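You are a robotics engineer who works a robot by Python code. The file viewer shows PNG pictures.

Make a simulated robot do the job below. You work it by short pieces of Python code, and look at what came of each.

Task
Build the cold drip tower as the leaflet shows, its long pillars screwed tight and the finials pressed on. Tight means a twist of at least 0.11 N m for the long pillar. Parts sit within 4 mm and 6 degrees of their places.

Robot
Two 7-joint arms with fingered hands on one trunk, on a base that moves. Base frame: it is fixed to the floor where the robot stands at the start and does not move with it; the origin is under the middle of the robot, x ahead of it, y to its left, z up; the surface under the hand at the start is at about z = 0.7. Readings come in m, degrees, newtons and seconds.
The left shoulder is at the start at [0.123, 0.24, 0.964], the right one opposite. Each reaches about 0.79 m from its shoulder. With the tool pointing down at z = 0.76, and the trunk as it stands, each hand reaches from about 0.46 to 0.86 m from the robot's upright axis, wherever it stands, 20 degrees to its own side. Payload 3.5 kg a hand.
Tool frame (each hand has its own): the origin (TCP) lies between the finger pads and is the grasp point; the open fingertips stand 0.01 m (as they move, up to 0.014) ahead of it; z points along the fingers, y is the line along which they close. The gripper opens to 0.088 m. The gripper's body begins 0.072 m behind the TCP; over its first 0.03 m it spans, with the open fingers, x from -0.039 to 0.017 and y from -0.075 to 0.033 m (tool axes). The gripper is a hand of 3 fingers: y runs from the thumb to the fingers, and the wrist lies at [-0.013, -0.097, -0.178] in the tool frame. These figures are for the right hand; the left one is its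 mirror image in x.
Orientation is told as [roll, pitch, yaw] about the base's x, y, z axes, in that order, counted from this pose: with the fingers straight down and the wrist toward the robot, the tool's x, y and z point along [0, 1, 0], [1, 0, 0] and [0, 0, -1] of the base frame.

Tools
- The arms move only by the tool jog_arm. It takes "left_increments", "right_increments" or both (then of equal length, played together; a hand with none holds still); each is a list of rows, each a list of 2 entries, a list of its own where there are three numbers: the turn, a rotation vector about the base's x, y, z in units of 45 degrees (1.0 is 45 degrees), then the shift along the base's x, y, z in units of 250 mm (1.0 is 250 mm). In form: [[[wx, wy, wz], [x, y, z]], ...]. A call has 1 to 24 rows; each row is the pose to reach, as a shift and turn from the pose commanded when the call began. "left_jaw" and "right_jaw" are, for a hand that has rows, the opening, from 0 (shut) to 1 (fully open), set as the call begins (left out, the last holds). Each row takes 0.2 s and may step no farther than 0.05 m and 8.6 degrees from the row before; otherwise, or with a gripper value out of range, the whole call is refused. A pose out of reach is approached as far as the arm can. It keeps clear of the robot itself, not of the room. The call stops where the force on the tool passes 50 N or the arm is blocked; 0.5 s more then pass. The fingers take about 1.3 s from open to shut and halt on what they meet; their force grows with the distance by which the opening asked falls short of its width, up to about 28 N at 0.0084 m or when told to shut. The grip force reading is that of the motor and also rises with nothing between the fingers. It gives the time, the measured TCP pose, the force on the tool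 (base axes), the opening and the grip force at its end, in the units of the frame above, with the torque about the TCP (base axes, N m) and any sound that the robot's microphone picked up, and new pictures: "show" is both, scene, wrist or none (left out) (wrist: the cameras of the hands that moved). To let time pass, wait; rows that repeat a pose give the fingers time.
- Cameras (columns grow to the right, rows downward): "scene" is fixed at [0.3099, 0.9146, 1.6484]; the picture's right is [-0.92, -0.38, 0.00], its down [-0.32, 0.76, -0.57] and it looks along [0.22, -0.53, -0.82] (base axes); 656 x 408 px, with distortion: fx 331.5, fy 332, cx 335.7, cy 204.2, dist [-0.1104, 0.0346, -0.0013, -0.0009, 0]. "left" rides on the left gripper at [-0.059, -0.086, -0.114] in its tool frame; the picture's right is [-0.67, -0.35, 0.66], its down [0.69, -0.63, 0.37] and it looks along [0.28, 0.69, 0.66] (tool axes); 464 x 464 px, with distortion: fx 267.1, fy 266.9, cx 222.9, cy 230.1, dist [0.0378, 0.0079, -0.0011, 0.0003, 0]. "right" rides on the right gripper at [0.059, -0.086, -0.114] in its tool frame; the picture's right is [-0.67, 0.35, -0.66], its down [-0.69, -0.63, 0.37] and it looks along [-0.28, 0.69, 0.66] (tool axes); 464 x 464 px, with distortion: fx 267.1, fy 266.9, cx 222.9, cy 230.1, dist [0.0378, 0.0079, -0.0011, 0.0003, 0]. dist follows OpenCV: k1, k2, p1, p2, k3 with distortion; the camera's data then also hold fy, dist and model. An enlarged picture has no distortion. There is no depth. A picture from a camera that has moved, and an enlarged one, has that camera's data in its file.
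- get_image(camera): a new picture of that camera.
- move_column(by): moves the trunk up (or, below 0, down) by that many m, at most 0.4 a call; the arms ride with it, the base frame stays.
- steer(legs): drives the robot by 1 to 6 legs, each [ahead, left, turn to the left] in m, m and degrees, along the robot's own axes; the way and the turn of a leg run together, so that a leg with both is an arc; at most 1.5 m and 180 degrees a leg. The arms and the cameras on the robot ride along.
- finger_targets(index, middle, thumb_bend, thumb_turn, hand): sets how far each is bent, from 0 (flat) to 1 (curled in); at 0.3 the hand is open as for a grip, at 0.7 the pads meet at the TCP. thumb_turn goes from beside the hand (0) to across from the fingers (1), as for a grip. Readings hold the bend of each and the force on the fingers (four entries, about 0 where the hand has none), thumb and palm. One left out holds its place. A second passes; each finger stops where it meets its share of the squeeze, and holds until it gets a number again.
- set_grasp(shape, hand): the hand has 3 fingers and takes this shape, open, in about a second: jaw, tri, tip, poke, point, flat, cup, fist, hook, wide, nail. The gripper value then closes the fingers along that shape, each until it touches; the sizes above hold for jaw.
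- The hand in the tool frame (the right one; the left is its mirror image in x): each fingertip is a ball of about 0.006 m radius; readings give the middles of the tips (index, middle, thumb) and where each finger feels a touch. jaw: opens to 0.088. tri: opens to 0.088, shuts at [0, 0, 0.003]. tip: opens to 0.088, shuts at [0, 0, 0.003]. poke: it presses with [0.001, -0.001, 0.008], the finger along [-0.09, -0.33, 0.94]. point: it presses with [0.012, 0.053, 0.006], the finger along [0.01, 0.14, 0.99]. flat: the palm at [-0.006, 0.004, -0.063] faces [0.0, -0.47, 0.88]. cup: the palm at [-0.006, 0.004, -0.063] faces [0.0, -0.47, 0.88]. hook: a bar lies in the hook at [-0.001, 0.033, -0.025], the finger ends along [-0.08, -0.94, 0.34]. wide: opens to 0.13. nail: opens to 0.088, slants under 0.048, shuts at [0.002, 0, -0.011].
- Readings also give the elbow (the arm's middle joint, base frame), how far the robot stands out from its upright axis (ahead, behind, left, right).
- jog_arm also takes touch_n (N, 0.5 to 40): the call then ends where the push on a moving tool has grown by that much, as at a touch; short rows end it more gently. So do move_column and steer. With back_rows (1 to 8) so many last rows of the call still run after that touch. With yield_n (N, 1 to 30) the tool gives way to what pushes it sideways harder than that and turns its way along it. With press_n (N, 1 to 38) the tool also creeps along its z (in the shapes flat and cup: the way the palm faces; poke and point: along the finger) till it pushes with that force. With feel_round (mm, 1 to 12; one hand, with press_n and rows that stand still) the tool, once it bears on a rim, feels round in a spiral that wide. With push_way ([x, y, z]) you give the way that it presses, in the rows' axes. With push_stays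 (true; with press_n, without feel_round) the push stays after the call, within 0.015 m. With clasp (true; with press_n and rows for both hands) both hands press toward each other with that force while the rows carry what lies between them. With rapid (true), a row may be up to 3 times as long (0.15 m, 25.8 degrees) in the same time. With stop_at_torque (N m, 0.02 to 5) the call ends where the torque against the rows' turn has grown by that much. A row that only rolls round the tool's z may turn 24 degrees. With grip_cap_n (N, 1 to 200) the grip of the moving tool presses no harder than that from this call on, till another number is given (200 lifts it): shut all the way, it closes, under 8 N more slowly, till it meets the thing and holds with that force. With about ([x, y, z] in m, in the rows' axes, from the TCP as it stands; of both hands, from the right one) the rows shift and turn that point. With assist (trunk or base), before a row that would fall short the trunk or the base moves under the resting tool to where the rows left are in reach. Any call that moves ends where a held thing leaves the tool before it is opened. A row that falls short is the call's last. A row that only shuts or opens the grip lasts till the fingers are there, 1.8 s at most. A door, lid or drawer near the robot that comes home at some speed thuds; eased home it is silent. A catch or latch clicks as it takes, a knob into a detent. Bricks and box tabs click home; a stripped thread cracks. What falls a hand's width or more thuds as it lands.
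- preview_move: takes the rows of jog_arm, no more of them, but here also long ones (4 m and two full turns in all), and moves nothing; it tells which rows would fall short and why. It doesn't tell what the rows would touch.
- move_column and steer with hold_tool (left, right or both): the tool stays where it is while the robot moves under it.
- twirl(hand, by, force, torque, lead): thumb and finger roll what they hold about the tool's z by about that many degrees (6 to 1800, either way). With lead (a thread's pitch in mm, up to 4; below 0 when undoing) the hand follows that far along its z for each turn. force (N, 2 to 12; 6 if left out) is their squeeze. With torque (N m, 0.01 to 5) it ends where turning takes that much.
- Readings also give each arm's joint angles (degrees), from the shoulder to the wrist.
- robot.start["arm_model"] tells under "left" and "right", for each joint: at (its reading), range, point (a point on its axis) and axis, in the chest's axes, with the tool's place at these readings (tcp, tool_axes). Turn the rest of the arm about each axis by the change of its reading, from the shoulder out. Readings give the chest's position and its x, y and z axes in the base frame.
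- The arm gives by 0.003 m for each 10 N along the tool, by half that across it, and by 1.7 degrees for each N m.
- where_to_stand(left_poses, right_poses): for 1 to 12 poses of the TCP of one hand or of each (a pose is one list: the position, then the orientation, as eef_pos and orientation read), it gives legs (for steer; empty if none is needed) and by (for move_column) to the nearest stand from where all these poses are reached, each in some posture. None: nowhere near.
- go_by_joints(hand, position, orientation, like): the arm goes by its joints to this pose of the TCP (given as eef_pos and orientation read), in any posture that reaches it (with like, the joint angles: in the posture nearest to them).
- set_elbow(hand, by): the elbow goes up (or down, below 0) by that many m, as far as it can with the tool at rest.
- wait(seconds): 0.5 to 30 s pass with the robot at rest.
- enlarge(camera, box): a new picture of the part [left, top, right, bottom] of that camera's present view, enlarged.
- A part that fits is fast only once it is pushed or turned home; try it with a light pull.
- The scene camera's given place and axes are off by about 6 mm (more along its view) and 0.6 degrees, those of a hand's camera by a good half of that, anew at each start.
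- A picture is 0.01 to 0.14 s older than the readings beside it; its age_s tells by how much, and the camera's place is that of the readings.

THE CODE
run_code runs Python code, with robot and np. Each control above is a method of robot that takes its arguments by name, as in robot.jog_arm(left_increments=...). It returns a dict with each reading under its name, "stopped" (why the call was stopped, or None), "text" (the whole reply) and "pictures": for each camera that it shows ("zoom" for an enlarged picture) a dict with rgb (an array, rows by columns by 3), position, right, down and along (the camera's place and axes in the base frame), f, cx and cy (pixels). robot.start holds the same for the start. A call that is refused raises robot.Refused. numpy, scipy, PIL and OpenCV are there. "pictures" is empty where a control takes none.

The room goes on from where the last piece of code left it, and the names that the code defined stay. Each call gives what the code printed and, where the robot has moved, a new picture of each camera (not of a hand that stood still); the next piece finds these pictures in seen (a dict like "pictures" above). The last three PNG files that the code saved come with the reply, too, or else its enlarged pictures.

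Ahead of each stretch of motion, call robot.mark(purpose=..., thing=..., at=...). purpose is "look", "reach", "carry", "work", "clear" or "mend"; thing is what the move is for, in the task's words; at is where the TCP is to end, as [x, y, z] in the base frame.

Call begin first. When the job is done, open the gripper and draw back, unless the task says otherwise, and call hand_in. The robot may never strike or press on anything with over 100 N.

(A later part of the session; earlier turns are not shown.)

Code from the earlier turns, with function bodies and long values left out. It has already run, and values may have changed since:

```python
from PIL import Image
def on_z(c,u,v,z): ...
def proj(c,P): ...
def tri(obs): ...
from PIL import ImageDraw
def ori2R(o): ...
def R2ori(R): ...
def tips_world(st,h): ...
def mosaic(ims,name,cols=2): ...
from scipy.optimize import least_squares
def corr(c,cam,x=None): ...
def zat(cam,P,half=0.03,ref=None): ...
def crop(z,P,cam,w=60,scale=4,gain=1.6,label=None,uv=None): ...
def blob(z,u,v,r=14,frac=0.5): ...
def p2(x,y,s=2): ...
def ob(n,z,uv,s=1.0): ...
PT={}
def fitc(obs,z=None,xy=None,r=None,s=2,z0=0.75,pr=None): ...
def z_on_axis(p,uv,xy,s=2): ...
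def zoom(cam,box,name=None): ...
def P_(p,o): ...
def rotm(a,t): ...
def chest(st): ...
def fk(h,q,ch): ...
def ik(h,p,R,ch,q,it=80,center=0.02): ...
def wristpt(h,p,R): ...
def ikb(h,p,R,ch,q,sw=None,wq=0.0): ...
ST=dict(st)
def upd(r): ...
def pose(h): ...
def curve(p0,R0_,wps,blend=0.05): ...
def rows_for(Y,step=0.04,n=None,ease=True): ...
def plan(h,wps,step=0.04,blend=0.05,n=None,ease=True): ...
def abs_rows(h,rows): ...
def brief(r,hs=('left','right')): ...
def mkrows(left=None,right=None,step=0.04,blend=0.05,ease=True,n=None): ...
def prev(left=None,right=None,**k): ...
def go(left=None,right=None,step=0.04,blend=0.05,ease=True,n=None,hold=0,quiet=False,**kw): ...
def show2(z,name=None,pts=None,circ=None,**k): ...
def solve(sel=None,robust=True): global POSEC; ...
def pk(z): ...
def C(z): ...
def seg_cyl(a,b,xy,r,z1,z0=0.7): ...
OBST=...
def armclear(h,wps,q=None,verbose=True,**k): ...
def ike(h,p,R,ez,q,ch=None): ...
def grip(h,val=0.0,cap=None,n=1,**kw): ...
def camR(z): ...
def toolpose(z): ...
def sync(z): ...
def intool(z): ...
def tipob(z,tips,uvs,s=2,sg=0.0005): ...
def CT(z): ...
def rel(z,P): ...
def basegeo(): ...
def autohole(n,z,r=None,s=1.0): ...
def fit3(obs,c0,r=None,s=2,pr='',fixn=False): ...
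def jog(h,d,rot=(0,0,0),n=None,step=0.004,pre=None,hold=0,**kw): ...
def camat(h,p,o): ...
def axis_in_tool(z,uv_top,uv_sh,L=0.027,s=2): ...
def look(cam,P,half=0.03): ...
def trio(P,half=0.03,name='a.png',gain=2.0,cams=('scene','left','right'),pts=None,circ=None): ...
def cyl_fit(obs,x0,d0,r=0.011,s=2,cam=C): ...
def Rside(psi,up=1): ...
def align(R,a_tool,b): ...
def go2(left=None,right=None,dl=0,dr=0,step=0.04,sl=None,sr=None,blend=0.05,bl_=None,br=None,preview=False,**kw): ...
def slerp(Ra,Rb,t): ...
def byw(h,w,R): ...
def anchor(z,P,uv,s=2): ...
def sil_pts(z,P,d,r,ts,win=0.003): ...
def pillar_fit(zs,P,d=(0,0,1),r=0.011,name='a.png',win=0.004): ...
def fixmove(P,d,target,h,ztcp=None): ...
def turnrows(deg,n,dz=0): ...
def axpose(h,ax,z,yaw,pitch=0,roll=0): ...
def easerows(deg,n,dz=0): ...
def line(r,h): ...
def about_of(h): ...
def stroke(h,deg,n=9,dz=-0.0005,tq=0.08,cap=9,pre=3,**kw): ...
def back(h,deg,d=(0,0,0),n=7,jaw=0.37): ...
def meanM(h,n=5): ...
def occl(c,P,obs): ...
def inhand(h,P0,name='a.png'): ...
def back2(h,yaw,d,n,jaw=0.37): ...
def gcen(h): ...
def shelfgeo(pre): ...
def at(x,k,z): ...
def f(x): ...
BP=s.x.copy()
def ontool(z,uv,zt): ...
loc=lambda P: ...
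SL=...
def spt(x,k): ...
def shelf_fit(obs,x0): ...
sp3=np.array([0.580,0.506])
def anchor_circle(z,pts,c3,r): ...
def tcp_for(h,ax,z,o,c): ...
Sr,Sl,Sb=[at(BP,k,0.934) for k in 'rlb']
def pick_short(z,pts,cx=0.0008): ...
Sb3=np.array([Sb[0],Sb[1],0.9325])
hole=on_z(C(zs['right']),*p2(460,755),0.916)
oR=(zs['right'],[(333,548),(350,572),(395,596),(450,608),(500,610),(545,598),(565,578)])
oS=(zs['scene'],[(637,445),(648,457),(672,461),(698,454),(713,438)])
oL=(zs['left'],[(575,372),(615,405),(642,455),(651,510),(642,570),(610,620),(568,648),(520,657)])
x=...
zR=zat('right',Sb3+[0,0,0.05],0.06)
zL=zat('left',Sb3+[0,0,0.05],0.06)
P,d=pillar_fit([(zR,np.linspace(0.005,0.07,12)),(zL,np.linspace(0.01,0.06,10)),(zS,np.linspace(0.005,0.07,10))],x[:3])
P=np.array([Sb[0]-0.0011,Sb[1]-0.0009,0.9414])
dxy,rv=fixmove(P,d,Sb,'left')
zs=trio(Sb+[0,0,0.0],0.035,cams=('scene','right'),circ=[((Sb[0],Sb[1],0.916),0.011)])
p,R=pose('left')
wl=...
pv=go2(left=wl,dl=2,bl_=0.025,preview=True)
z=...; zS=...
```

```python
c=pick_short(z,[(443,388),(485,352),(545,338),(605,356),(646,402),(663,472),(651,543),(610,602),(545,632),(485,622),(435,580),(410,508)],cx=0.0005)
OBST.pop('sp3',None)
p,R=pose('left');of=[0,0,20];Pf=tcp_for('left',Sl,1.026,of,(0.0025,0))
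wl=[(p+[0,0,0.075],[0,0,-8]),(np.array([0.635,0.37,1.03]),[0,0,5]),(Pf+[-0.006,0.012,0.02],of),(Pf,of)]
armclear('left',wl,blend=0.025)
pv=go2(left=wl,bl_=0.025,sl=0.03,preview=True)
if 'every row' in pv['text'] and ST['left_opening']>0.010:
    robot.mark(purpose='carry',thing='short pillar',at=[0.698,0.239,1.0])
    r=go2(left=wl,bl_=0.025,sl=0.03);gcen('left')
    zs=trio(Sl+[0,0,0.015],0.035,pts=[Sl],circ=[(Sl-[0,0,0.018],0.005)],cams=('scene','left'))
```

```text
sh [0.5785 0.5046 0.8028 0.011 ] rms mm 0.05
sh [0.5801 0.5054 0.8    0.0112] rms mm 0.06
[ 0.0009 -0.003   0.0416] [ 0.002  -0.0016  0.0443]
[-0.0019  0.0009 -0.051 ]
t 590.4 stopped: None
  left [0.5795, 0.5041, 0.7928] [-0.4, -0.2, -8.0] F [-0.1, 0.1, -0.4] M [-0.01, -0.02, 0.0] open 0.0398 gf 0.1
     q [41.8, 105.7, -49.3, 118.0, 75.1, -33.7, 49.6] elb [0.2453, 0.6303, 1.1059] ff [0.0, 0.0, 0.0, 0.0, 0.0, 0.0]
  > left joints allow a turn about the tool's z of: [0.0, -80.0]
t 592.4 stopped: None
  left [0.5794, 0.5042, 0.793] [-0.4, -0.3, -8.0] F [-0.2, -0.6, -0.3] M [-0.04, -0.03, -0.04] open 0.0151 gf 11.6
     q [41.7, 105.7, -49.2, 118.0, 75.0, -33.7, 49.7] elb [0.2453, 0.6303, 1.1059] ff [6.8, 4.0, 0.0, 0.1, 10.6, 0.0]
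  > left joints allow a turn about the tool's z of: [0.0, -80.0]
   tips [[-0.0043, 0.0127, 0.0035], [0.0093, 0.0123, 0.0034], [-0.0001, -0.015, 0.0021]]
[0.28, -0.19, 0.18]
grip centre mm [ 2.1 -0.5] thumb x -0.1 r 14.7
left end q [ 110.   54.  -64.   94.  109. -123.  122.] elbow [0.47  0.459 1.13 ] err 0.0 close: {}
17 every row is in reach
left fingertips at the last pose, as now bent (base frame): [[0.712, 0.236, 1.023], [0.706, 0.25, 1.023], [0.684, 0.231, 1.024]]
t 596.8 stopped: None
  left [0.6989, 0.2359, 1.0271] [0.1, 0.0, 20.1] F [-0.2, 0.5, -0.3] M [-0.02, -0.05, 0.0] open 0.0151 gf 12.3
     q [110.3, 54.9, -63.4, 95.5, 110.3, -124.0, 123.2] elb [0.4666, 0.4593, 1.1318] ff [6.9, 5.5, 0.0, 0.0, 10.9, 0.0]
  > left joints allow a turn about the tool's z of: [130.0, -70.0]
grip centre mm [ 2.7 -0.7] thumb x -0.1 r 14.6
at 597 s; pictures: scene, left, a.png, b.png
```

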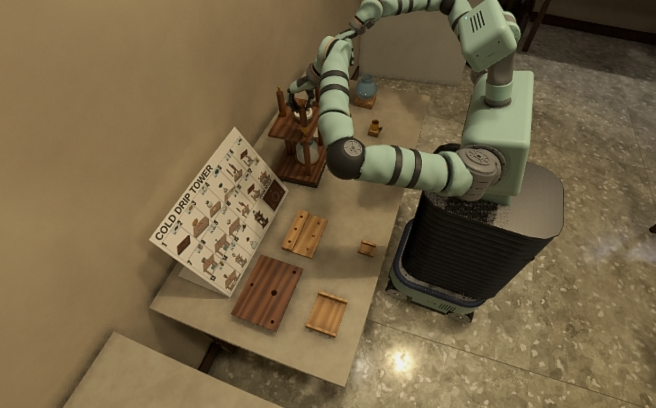

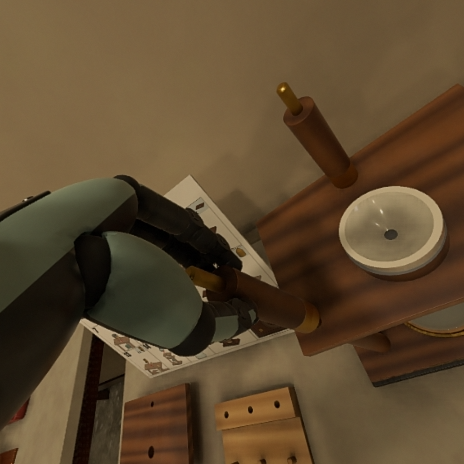

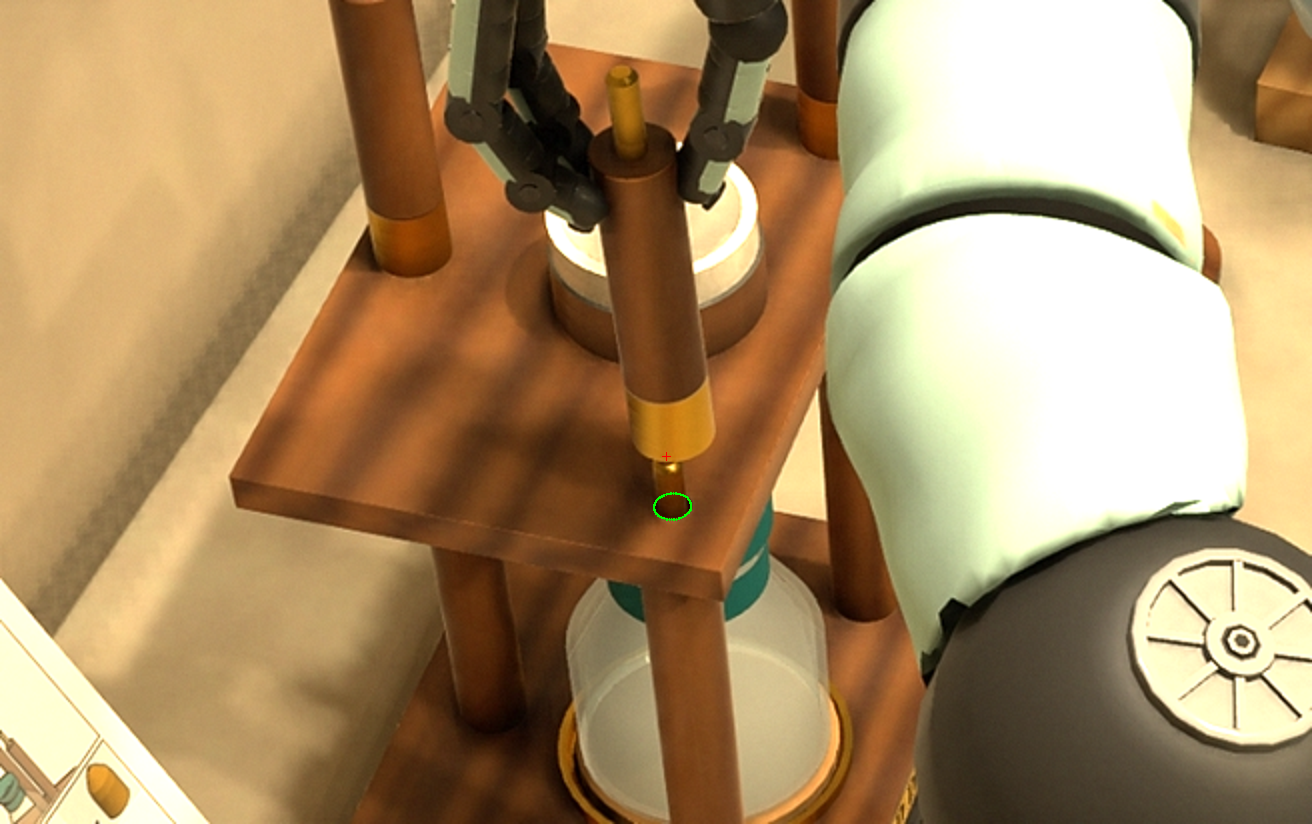

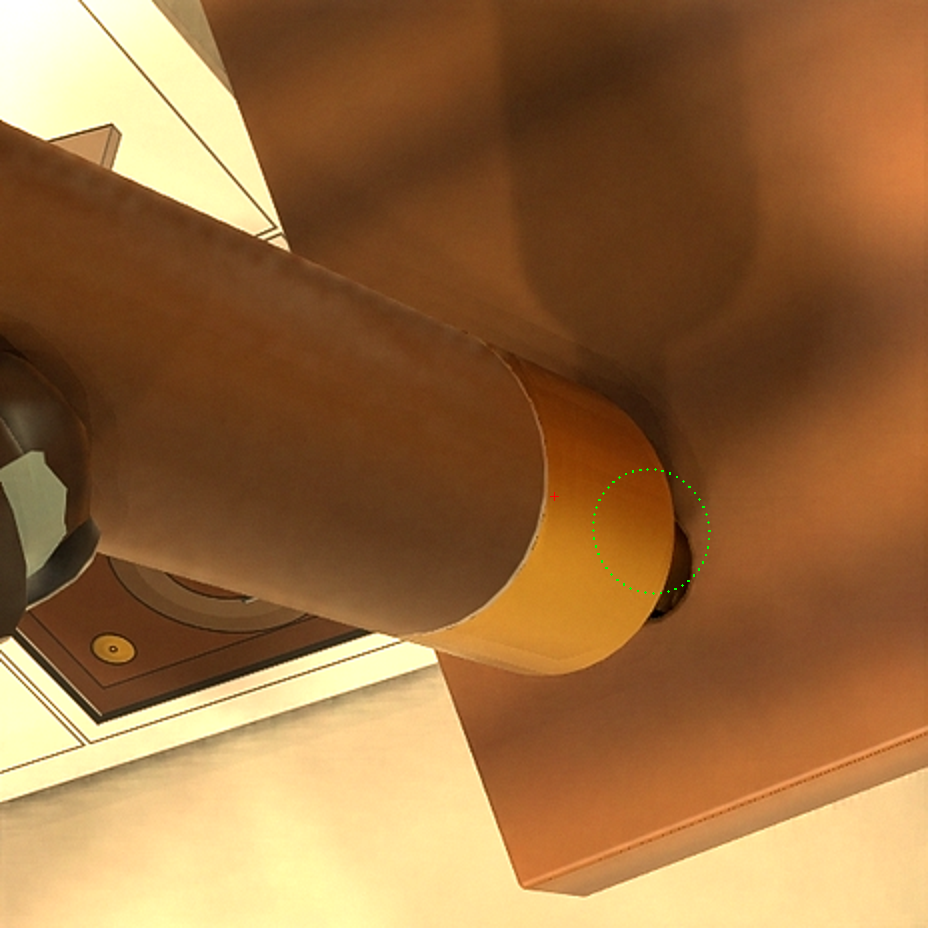

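```python
Sl3=np.array([Sl[0],Sl[1],0.9325])
print(anchor(zs['scene'],Sl3,(667,462)))
print(anchor(zs['left'],np.array([Sl[0],Sl[1],0.916]),(634,562)))
print('corner',on_z(C(zs['left']),*p2(523,887),0.916),at(BP,SL['nl'],0.916))
oS=(zs['scene'],[(634,441),(646,456),(672,462),(700,454),(714,436)])
oL=(zs['left'],[(600,393),(638,425),(665,475),(674,530),(665,588),(635,638),(592,667),(545,675)])
x=fitc([oS,oL],r=0.011,z0=0.94,pr='rim');print(((x[:3]-Sl3)*1000).round(1))
zS=zat('scene',Sl3+[0,0,0.05],0.05);zL=zat('left',Sl3+[0,0,0.05],0.06)
P,d=pillar_fit([(zL,np.linspace(0.01,0.06,10)),(zS,np.linspace(0.005,0.07,10))],x[:3]);print((P-Sl3)*1000,rel(zL,P+d*0.082))
```

```text
[-0.     -0.0002  0.0002]
[ 0.0021 -0.002  -0.0003]
corner [0.6757 0.2557 0.916 ] [0.6754 0.2558 0.916 ]
rim [0.6966 0.2361 0.9405 0.011 ] rms mm 0.12
[-1.2 -2.7  8. ]
axis [0.6966 0.2361 0.9405] tilt deg [1.29 0.6 ] r 0.0110 med 0.15 mm n 40
[-1.1291 -2.6747  8.0458] [0.0016 0.0002 0.0032]
at 597 s; pictures: a.png
```

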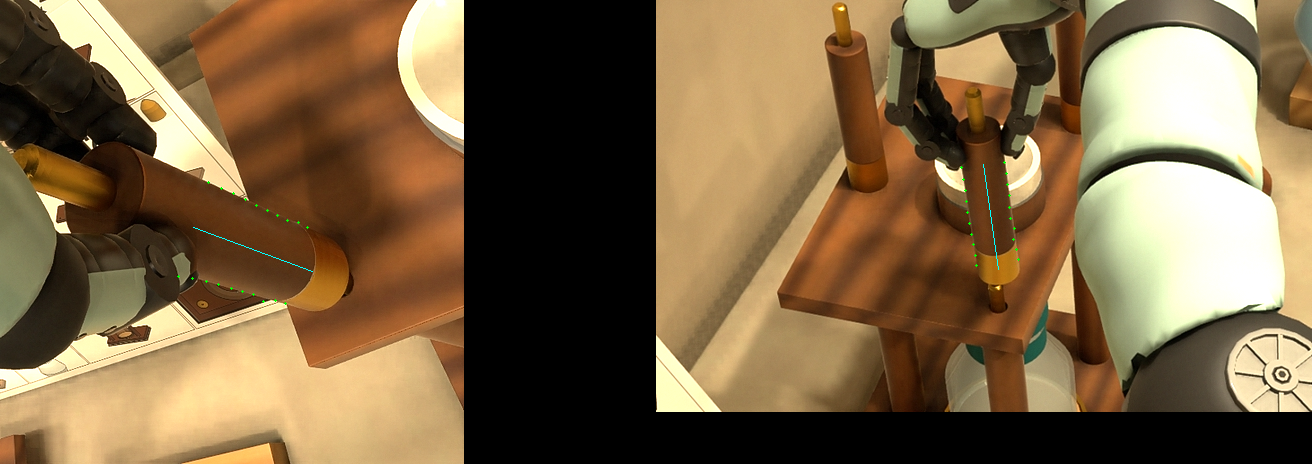

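```python
dxy,rv=fixmove(P,d,Sl,'left');print(dxy,rv)
r=jog('left',[dxy[0],dxy[1],-0.026],rv,step=0.003,pre=0.2,touch_n=3)
zs=trio(Sl+[0,0,0.0],0.035,cams=('scene','left'),circ=[((Sl[0],Sl[1],0.916),0.011)])
```

```text
[-0.0008  0.0018] [ 0.5956 -1.2939  0.    ]
t 599.4 stopped: stopped in row 9 (left hand): the force on the tool changed by as much as was asked; the commanded pose now lies on the row's line, as far along as the tool got
  left [0.697, 0.2385, 1.0009] [0.4, -1.3, 20.0] F [0.5, 0.4, -0.3] M [0.0, 0.03, 0.01] open 0.0152 gf 12.0
     q [107.4, 55.5, -64.1, 98.9, 106.1, -121.9, 124.2] elb [0.4667, 0.4675, 1.1217] ff [7.0, 5.5, 0.1, 0.1, 11.2, 0.1]
  > left joints allow a turn about the tool's z of: [140.0, -70.0]
  > stopped in row 9 (left hand): the force on the tool changed by as much as was asked; the commanded pose now lies on the row's line, as far along as the tool got
at 599 s; pictures: scene, left, a.png, b.png
```

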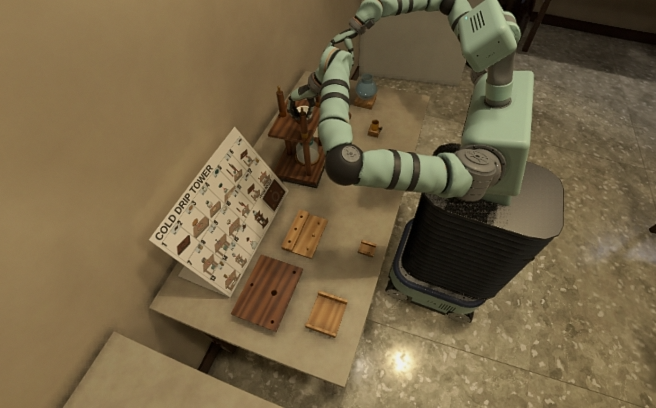

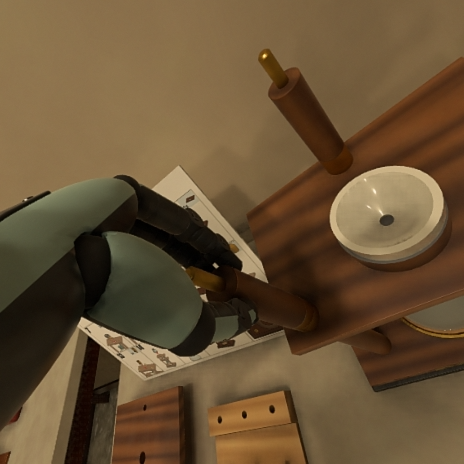

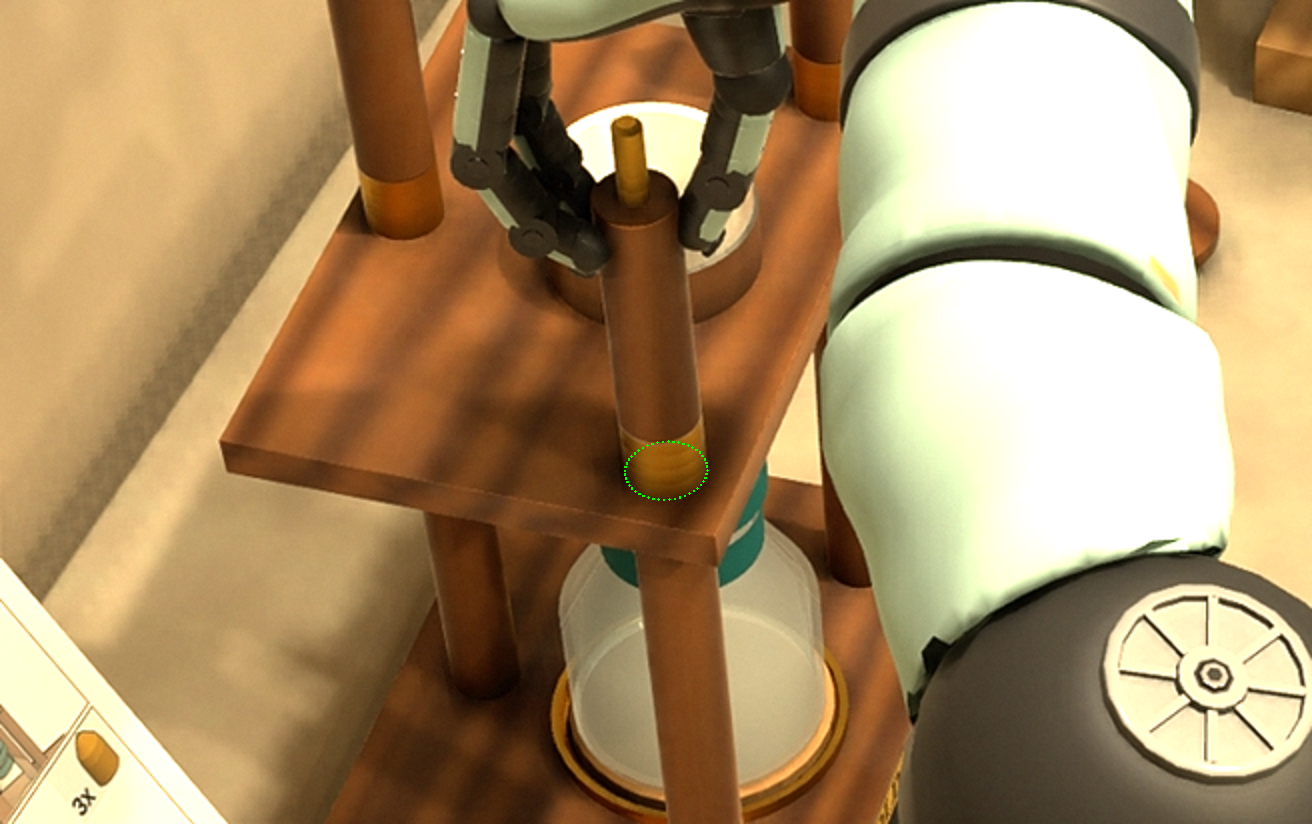

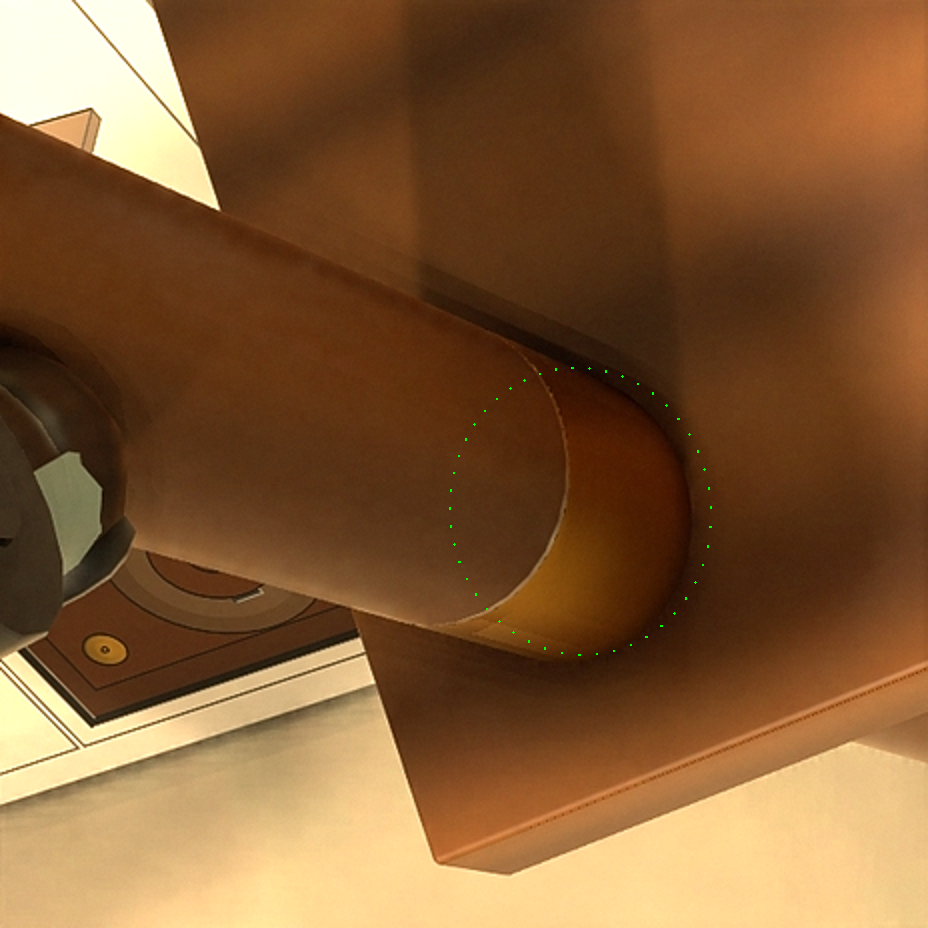

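```python
OBST['Q3']=(Sl[:2],0.011,1.033)
ct_,yt,_,_=shelfgeo('t');ut=np.array([np.cos(np.radians(yt)),np.sin(np.radians(yt)),0])
G=ct_+ut*0.0495
p,R=pose('left')
wl=[(np.array([p[0],p[1],1.062]),[0,-1,19]),(np.array([0.665,0.42,1.03]),[0,0,10]),(np.array([G[0],G[1]-0.01,0.82]),[0,0,yt]),(np.array([G[0],G[1],0.758]),[0,0,yt])]
armclear('left',wl+[(np.array([G[0],G[1],0.734]),[0,0,yt])],blend=0.025)
pv=go2(left=wl,dl=2,bl_=0.025,preview=True)
if 'every row' in pv['text']:
    robot.mark(purpose='reach',thing='top shelf',at=[float(G[0]),float(G[1]),0.734])
    r=go2(left=wl,dl=2,bl_=0.025,left_jaw=1.0);print(r['left_fingertips'])
    zL=zat('left',ct_+ut*0.04,0.07);show2(zL,'a.png',gain=1.8,circ=[(ct_,0.009),(PT['t_b'],0.005)])
    zS=zat('scene',ct_+ut*0.03,0.06);show2(zS,'b.png',gain=2,circ=[(ct_,0.009),(PT['t_b'],0.005)])
    zT=zat('scene',np.array([0.74,0.165,0.98]),0.11);show2(zT,'c.png',gain=2,pts=[s_+[0,0,dz] for s_ in(Sr,Sb,Sl) for dz in(0.075,0.098)])
```

```text
left end q [ 43.  86. -47.  67. 112. -37.  -0.] elbow [0.295 0.623 1.013] err 0.0 close: {('hand', 'Q3'): np.float64(0.04)}
20 every row is in reach
left fingertips at the last pose, as now bent (base frame): [[0.665, 0.681, 0.756], [0.664, 0.696, 0.756], [0.638, 0.684, 0.757]]
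t 609.4 stopped: None
  left [0.6525, 0.6843, 0.7582] [-0.1, 0.1, 3.1] F [-0.8, -0.4, -0.1] M [0.02, 0.02, 0.0] open 0.0814 gf 0.0
     q [42.4, 89.4, -44.3, 71.4, 111.8, -40.1, 3.2] elb [0.2856, 0.6287, 1.0271] ff [0.1, 0.0, 0.0, 0.1, 0.1, 0.1]
  > left joints allow a turn about the tool's z of: [40.0, -130.0]
[[-0.0051, 0.0491, 0.0023], [0.0095, 0.0497, 0.0041], [-0.0002, -0.0497, 0.0013]]
at 612 s; pictures: scene, left, a.png, b.png, c.png
```

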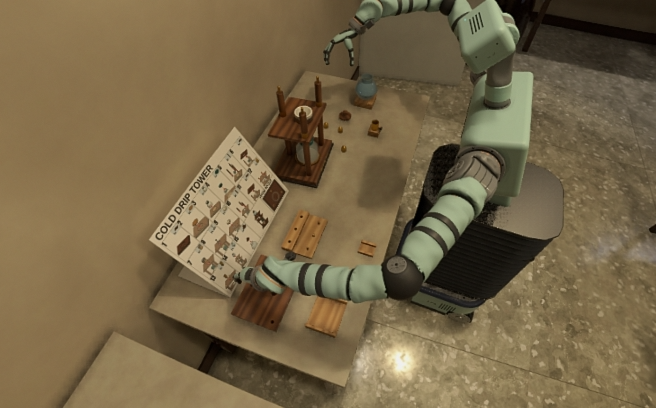

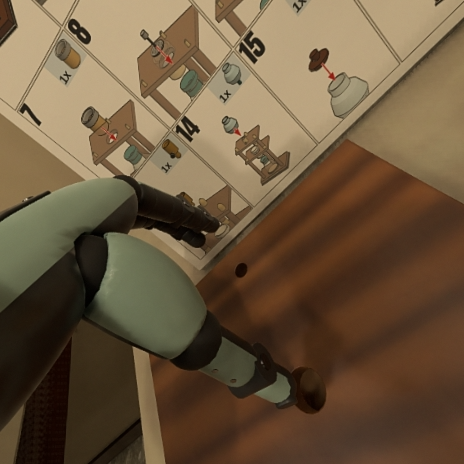

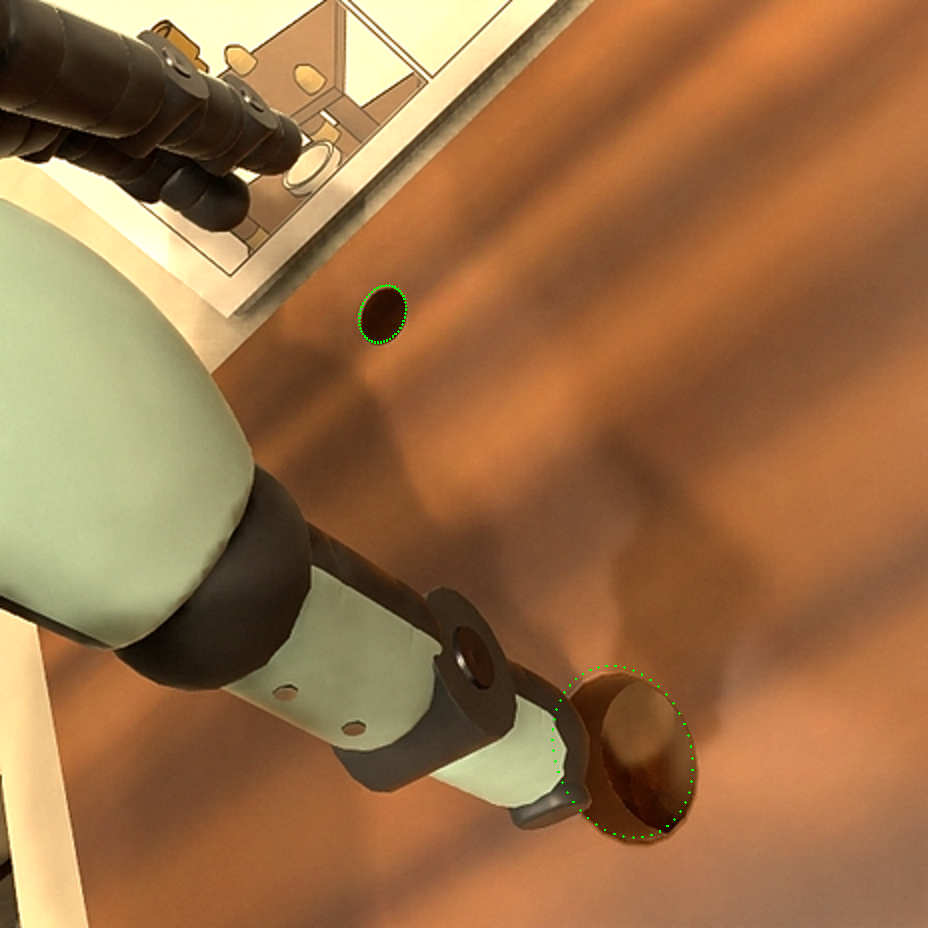

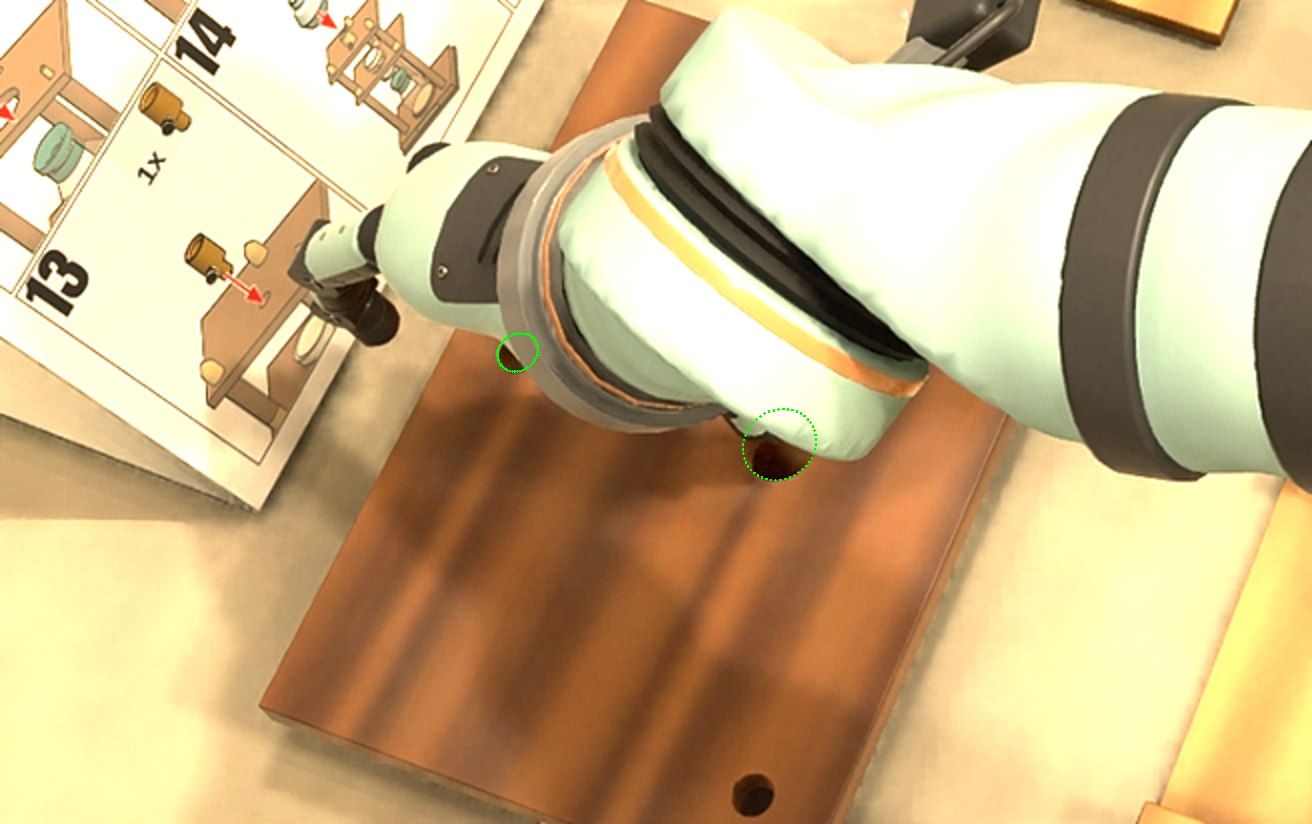

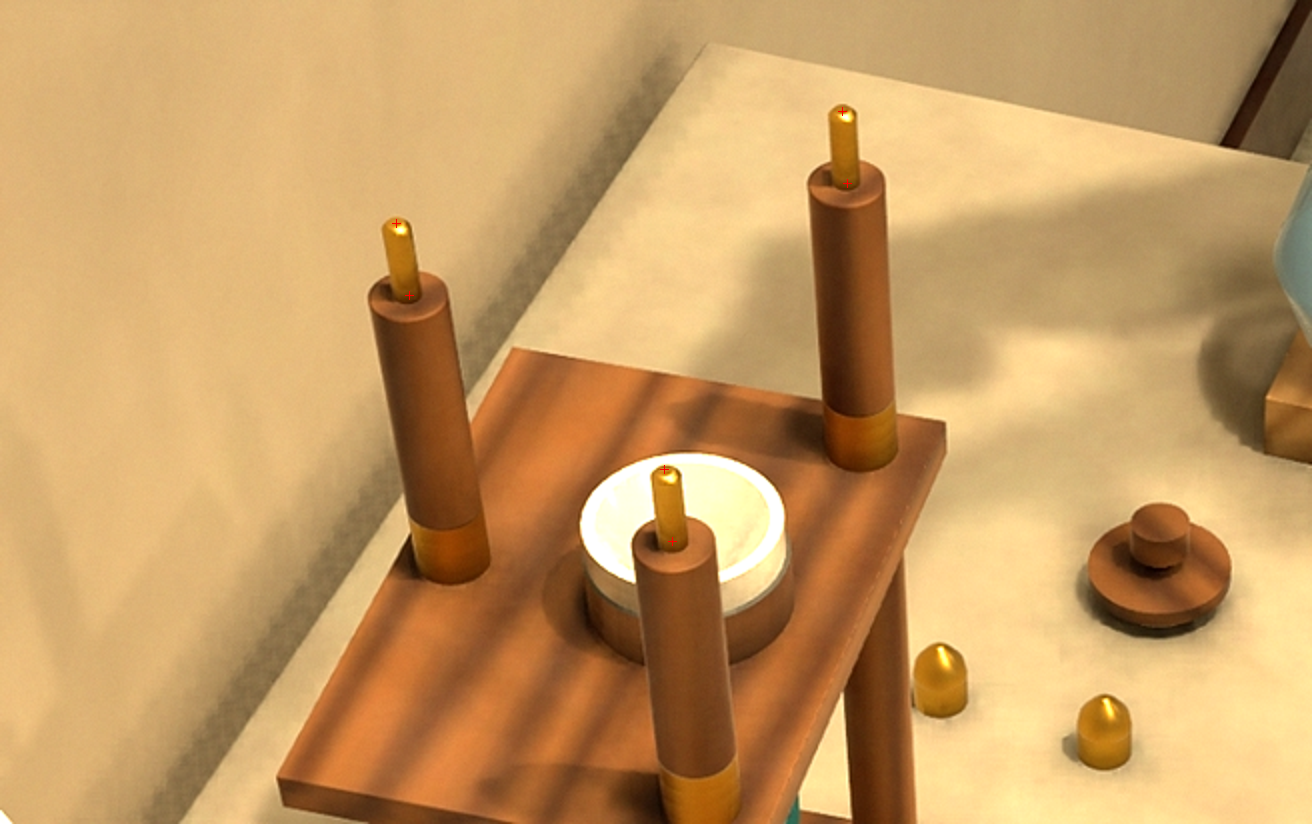

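```python
hp=[(570,692),(590,677),(618,673),(650,683),(678,712),(696,755),(695,800),(678,832),(645,845),(610,838),(583,815)]
print('z from pose',rel(zL,ct_))
for zt in (0.019,0.020,0.021,0.022,0.023):
    b=ontool(zL,(383,315),zt);e1=ontool(zL,(216,371),zt);e2=ontool(zL,(598,2),zt)
    pts=np.array([ontool(zL,q,zt) for q in hp])
    s=least_squares(lambda x:np.hypot(pts[:,0]-x[0],pts[:,1]-x[1])-x[2],[0,-.05,.009])
    print(zt,b.round(4),s.x.round(4),round(np.linalg.norm(b[:2]-s.x[:2]),4),e1.round(4),e2.round(4))
ctool=CT(zL);T=np.array(ST['left_fingertips'])
im=Image.fromarray((zL['rgb']*1.8).clip(0,255).astype(np.uint8)).resize((928,928));dr=ImageDraw.Draw(im)
for t in T:
    uv=proj(ctool,t)[0]*2+.5;rr=0.006*ctool['f']*2/((t-ctool['position'])@ctool['along']);dr.ellipse([uv[0]-rr,uv[1]-rr,uv[0]+rr,uv[1]+rr],outline=(255,0,0))
im.save('a.png')
```

```text
z from pose [ 0.0007 -0.0502  0.0227]
0.019 [-0.0011  0.0189  0.019 ] [-0.001  -0.0517  0.0088] 0.0707 [0.0344 0.0358 0.019 ] [-0.0606  0.0353  0.019 ]
0.02 [-0.0006  0.0197  0.02  ] [-0.0006 -0.0515  0.0089] 0.0712 [0.0351 0.0367 0.02  ] [-0.0606  0.0362  0.02  ]
0.021 [-0.0002  0.0204  0.021 ] [-0.0001 -0.0513  0.0089] 0.0718 [0.0358 0.0376 0.021 ] [-0.0606  0.0371  0.021 ]
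0.022 [0.0003 0.0212 0.022 ] [ 0.0003 -0.0511  0.009 ] 0.0723 [0.0366 0.0385 0.022 ] [-0.0606  0.038   0.022 ]
0.023 [0.0007 0.0219 0.023 ] [ 0.0008 -0.0509  0.0091] 0.0729 [0.0373 0.0394 0.023 ] [-0.0607  0.0389  0.023 ]
at 612 s; pictures: a.png
```

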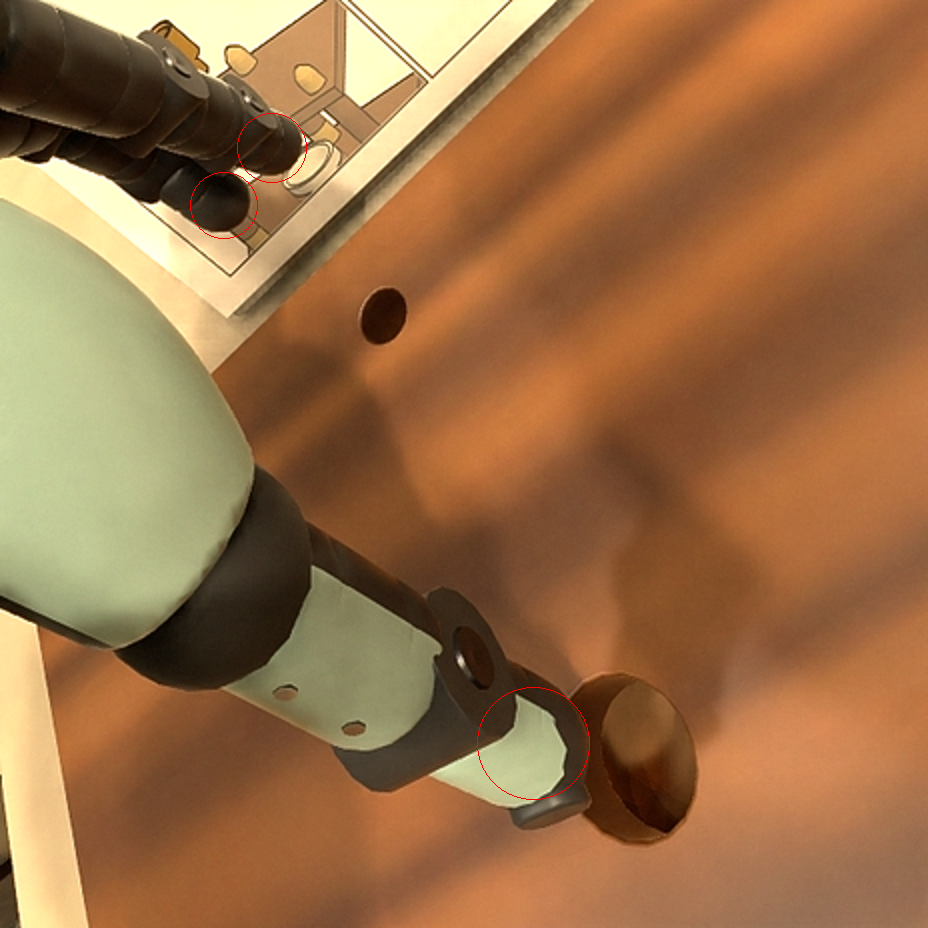

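```python
p,R=pose('left');d=R@np.array([0.0003,-0.0003,0.0255]);print(d)
r=jog('left',d,step=0.004,pre=0.4,touch_n=3.5)
if not r['stopped']:
    r=grip('left',0.0,18,n=4);print(r['left_touch'],r['left_mean force'])
zL=zat('left',ct_+ut*0.04,0.07);show2(zL,'a.png',gain=1.8)
```

```text
[-0.0004  0.0002 -0.0255]
t 615.7 stopped: None
  left [0.652, 0.6856, 0.7356] [-0.1, 0.1, 3.1] F [-0.4, -0.5, 0.9] M [-0.02, 0.01, 0.0] open 0.0814 gf 0.1
     q [41.3, 86.6, -44.4, 69.3, 110.6, -38.1, 1.3] elb [0.2911, 0.6266, 1.0144] ff [0.0, 0.0, 0.0, 0.0, 0.3, 0.0]
  > left joints allow a turn about the tool's z of: [40.0, 0.0]
t 617.1 stopped: None
  left [0.6518, 0.6855, 0.7359] [-0.1, 0.1, 3.1] F [0.2, 0.3, 0.7] M [-0.01, 0.01, 0.01] open 0.0757 gf 18.0
     q [41.3, 86.6, -44.4, 69.3, 110.6, -38.1, 1.4] elb [0.2911, 0.6266, 1.0144] ff [12.8, 6.3, 0.1, 0.0, 20.0, 0.0]
  > left joints allow a turn about the tool's z of: [40.0, 0.0]
   tips [[-0.0051, 0.0445, 0.003], [0.0094, 0.0445, 0.0029], [-0.0005, -0.0454, 0.0017]]
[[-0.005, 0.0414, 0.0007], [0.0092, 0.041, 0.0035], [0.0, -0.0407, -0.0016]] [-0.02, 0.18, 0.26]
at 617 s; pictures: scene, left, a.png
```

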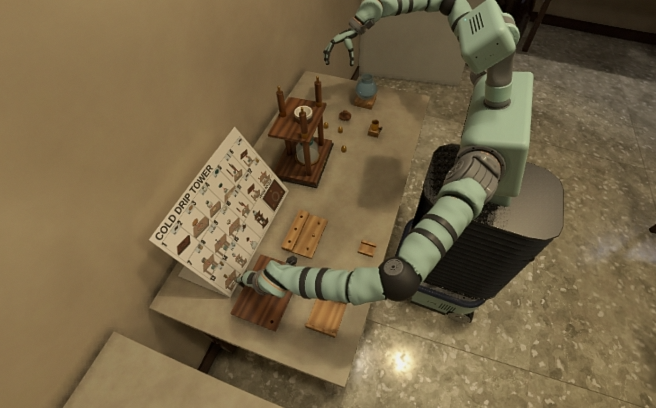

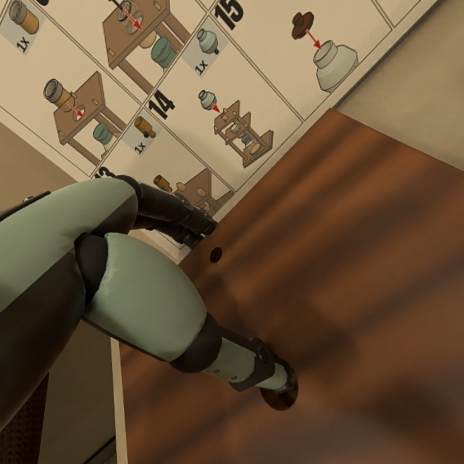

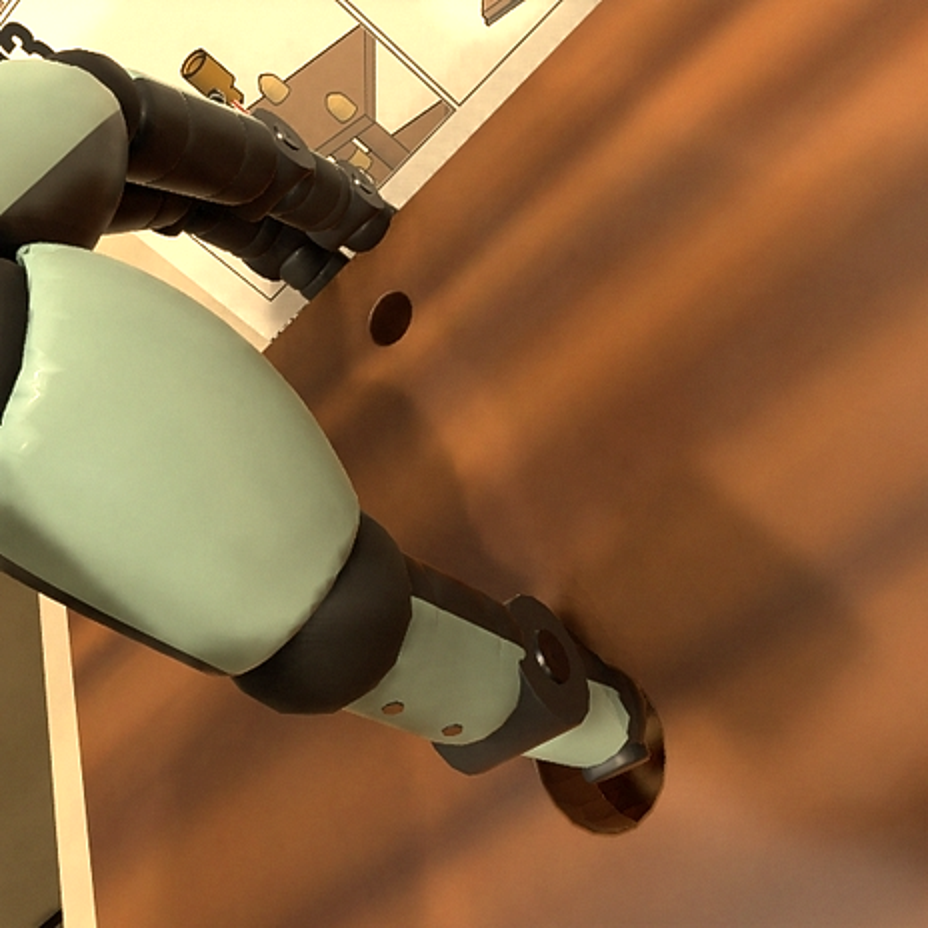

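```python
hp=[(640,690),(658,720),(664,760),(657,800),(638,826),(608,834),(575,823),(550,795),(538,762)]
for zt in (-0.004,-0.003,-0.002,-0.001):
    b=ontool(zL,(391,318),zt);e1=ontool(zL,(263,351),zt);e2=ontool(zL,(600,2),zt)
    pts=np.array([ontool(zL,q,zt) for q in hp])
    s=least_squares(lambda x:np.hypot(pts[:,0]-x[0],pts[:,1]-x[1])-x[2],[0,-.05,.009])
    print(zt,b.round(4),s.x.round(4),round(np.linalg.norm(b[:2]-s.x[:2]),4),e1.round(4),e2.round(4))
robot.mark(purpose='carry',thing='top shelf',at=[0.787,0.172,1.018])
im0=robot.get_image(camera='left')['pictures']['left']
p,R=pose('left')
r=go(left=[(p+[-0.003,0,0.04],None)],step=0.01)
print(r['left_fingertips'],r['left_touch'])
im1=robot.get_image(camera='left')['pictures']['left']
a=Image.fromarray(im0['rgb']).resize((928,928));b_=Image.fromarray(im1['rgb']).resize((928,928))
Image.blend(a,b_,0.5).point(lambda v:min(255,v*1.8)).save('a.png')
```

```text
-0.004 [-0.002   0.0217 -0.004 ] [-0.0018 -0.0497  0.0084] 0.0714 [ 0.0261  0.0393 -0.004 ] [-0.0626  0.0391 -0.004 ]
-0.003 [-0.0015  0.0226 -0.003 ] [-0.0013 -0.0494  0.0085] 0.072 [ 0.0269  0.0404 -0.003 ] [-0.0626  0.0402 -0.003 ]
-0.002 [-0.0009  0.0236 -0.002 ] [-0.0007 -0.0492  0.0086] 0.0727 [ 0.0277  0.0415 -0.002 ] [-0.0627  0.0414 -0.002 ]
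-0.001 [-0.0004  0.0245 -0.001 ] [-0.0002 -0.0489  0.0087] 0.0734 [ 0.0285  0.0427 -0.001 ] [-0.0627  0.0425 -0.001 ]
t 618.8 stopped: None
  left [0.648, 0.6857, 0.775] [-0.2, -0.1, 3.1] F [-0.8, -0.1, -2.0] M [0.0, -0.06, 0.0] open 0.0757 gf 18.1
     q [41.6, 91.6, -43.0, 73.3, 112.7, -40.9, 4.1] elb [0.2768, 0.6298, 1.0383] ff [12.0, 7.0, 0.0, 0.0, 18.9, 0.0]
  > left joints allow a turn about the tool's z of: [50.0, -130.0]
[[-0.0051, 0.0445, 0.003], [0.0094, 0.0445, 0.0029], [-0.0005, -0.0454, 0.0017]] [[-0.006, 0.0414, -0.0001], [0.0088, 0.0415, 0.002], [-0.0001, -0.0407, -0.0012]]
at 619 s; pictures: scene, left, a.png
```

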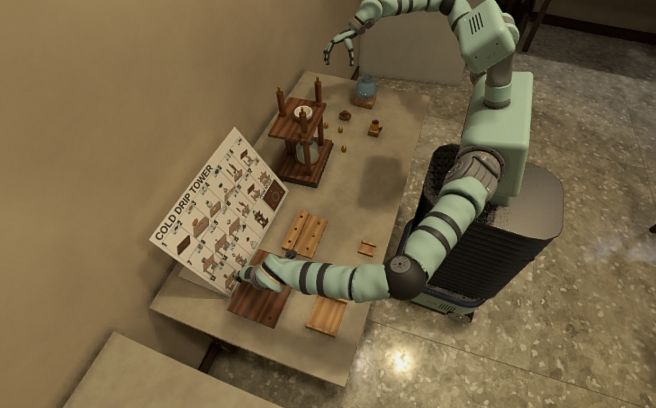

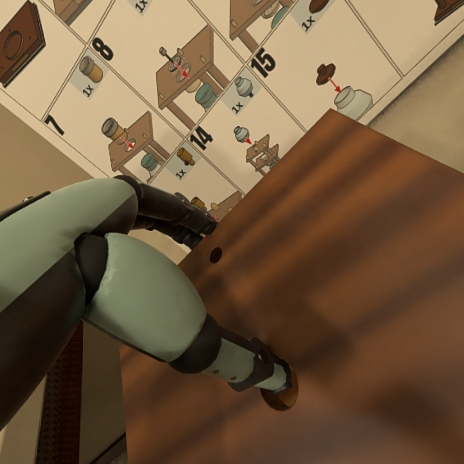

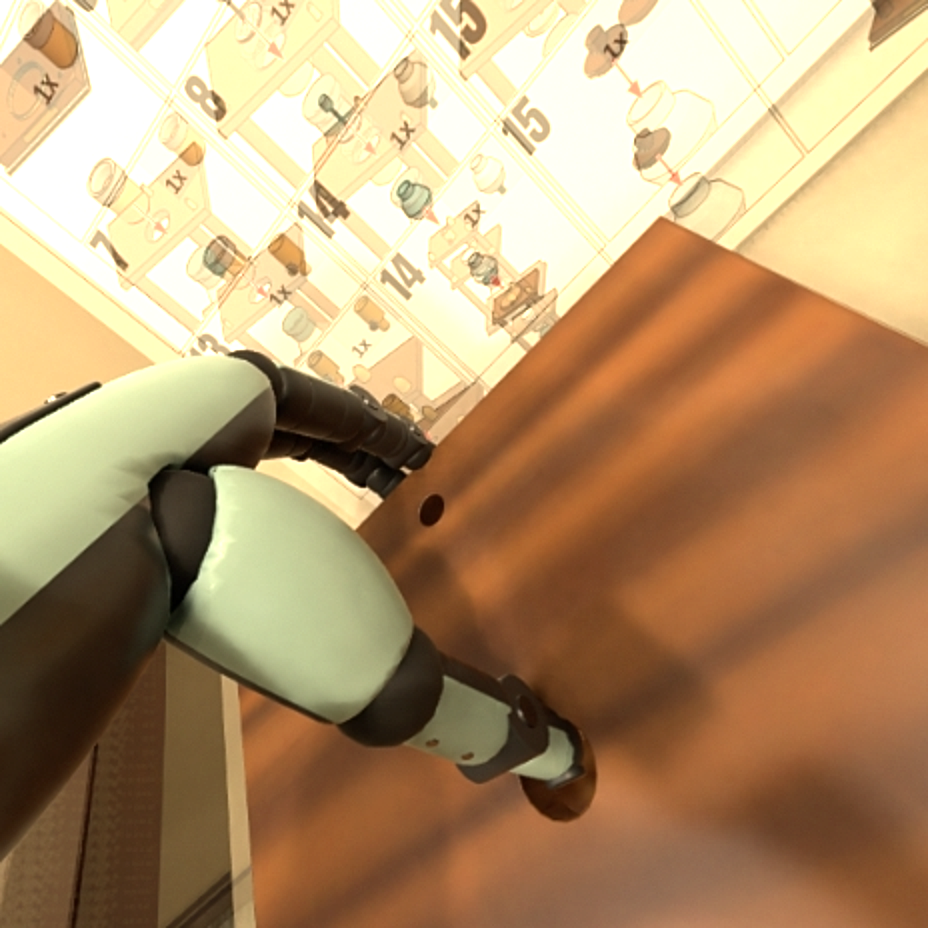

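```python
zt=-0.0024;bT=np.array([-0.001,0.0233,zt]);cT=np.array([-0.0008,-0.0492,zt])
yawT=BP[2];Rt=ori2R([0,0,yawT]);T=at(BP,'b',0)-Rt@bT;T[2]=1.050;print(T)
p,R=pose('left')
wl=[(np.array([p[0]-0.005,p[1]-0.005,0.87]),[0,0,3]),(np.array([0.66,0.52,1.062]),[0,0,4]),(np.array([T[0]-0.008,T[1]+0.02,1.068]),[0,0,yawT]),(T,[0,0,yawT])]
armclear('left',wl,blend=0.04);pv=go2(left=wl,bl_=0.04,sl=0.034,preview=True)
if 'every row' in pv['text']:
    r=go2(left=wl,bl_=0.04,sl=0.034);print(r['left_fingertips'])
    S2={k:at(BP,k,1.032) for k in 'rlb'}
    pts=[S2[k]+[0,0,dz] for k in 'rlb' for dz in(0,0.020)]
    zS=zat('scene',np.array([0.75,0.19,1.03]),0.10);show2(zS,'a.png',gain=2.2,pts=pts)
    zR=zat('right',np.array([0.75,0.13,1.02]),0.085);show2(zR,'b.png',gain=2.2,pts=pts)
```

```text
[0.7859 0.1724 1.05  ]
left end q [ 113.   35.  -58.   60.   95. -110.   88.] elbow [0.499 0.362 1.122] err 0.0 close: {}
23 every row is in reach
left fingertips at the last pose, as now bent (base frame): [[0.831, 0.173, 1.046], [0.83, 0.186, 1.046], [0.742, 0.166, 1.047]]
t 623.9 stopped: None
  left [0.788, 0.1693, 1.05] [0.2, 0.1, 7.3] F [0.0, 0.6, -1.9] M [0.01, -0.09, 0.01] open 0.0754 gf 18.0
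     q [113.7, 35.1, -57.4, 60.4, 95.6, -110.3, 88.2] elb [0.4946, 0.3611, 1.125] ff [12.8, 5.9, 0.0, 0.0, 18.7, 0.0]
  > left joints allow a turn about the tool's z of: [70.0, -40.0]
[[-0.006, 0.0434, 0.0028], [0.0094, 0.0445, 0.0029], [-0.0005, -0.0454, 0.0017]]
at 624 s; pictures: scene, left, a.png, b.png
```

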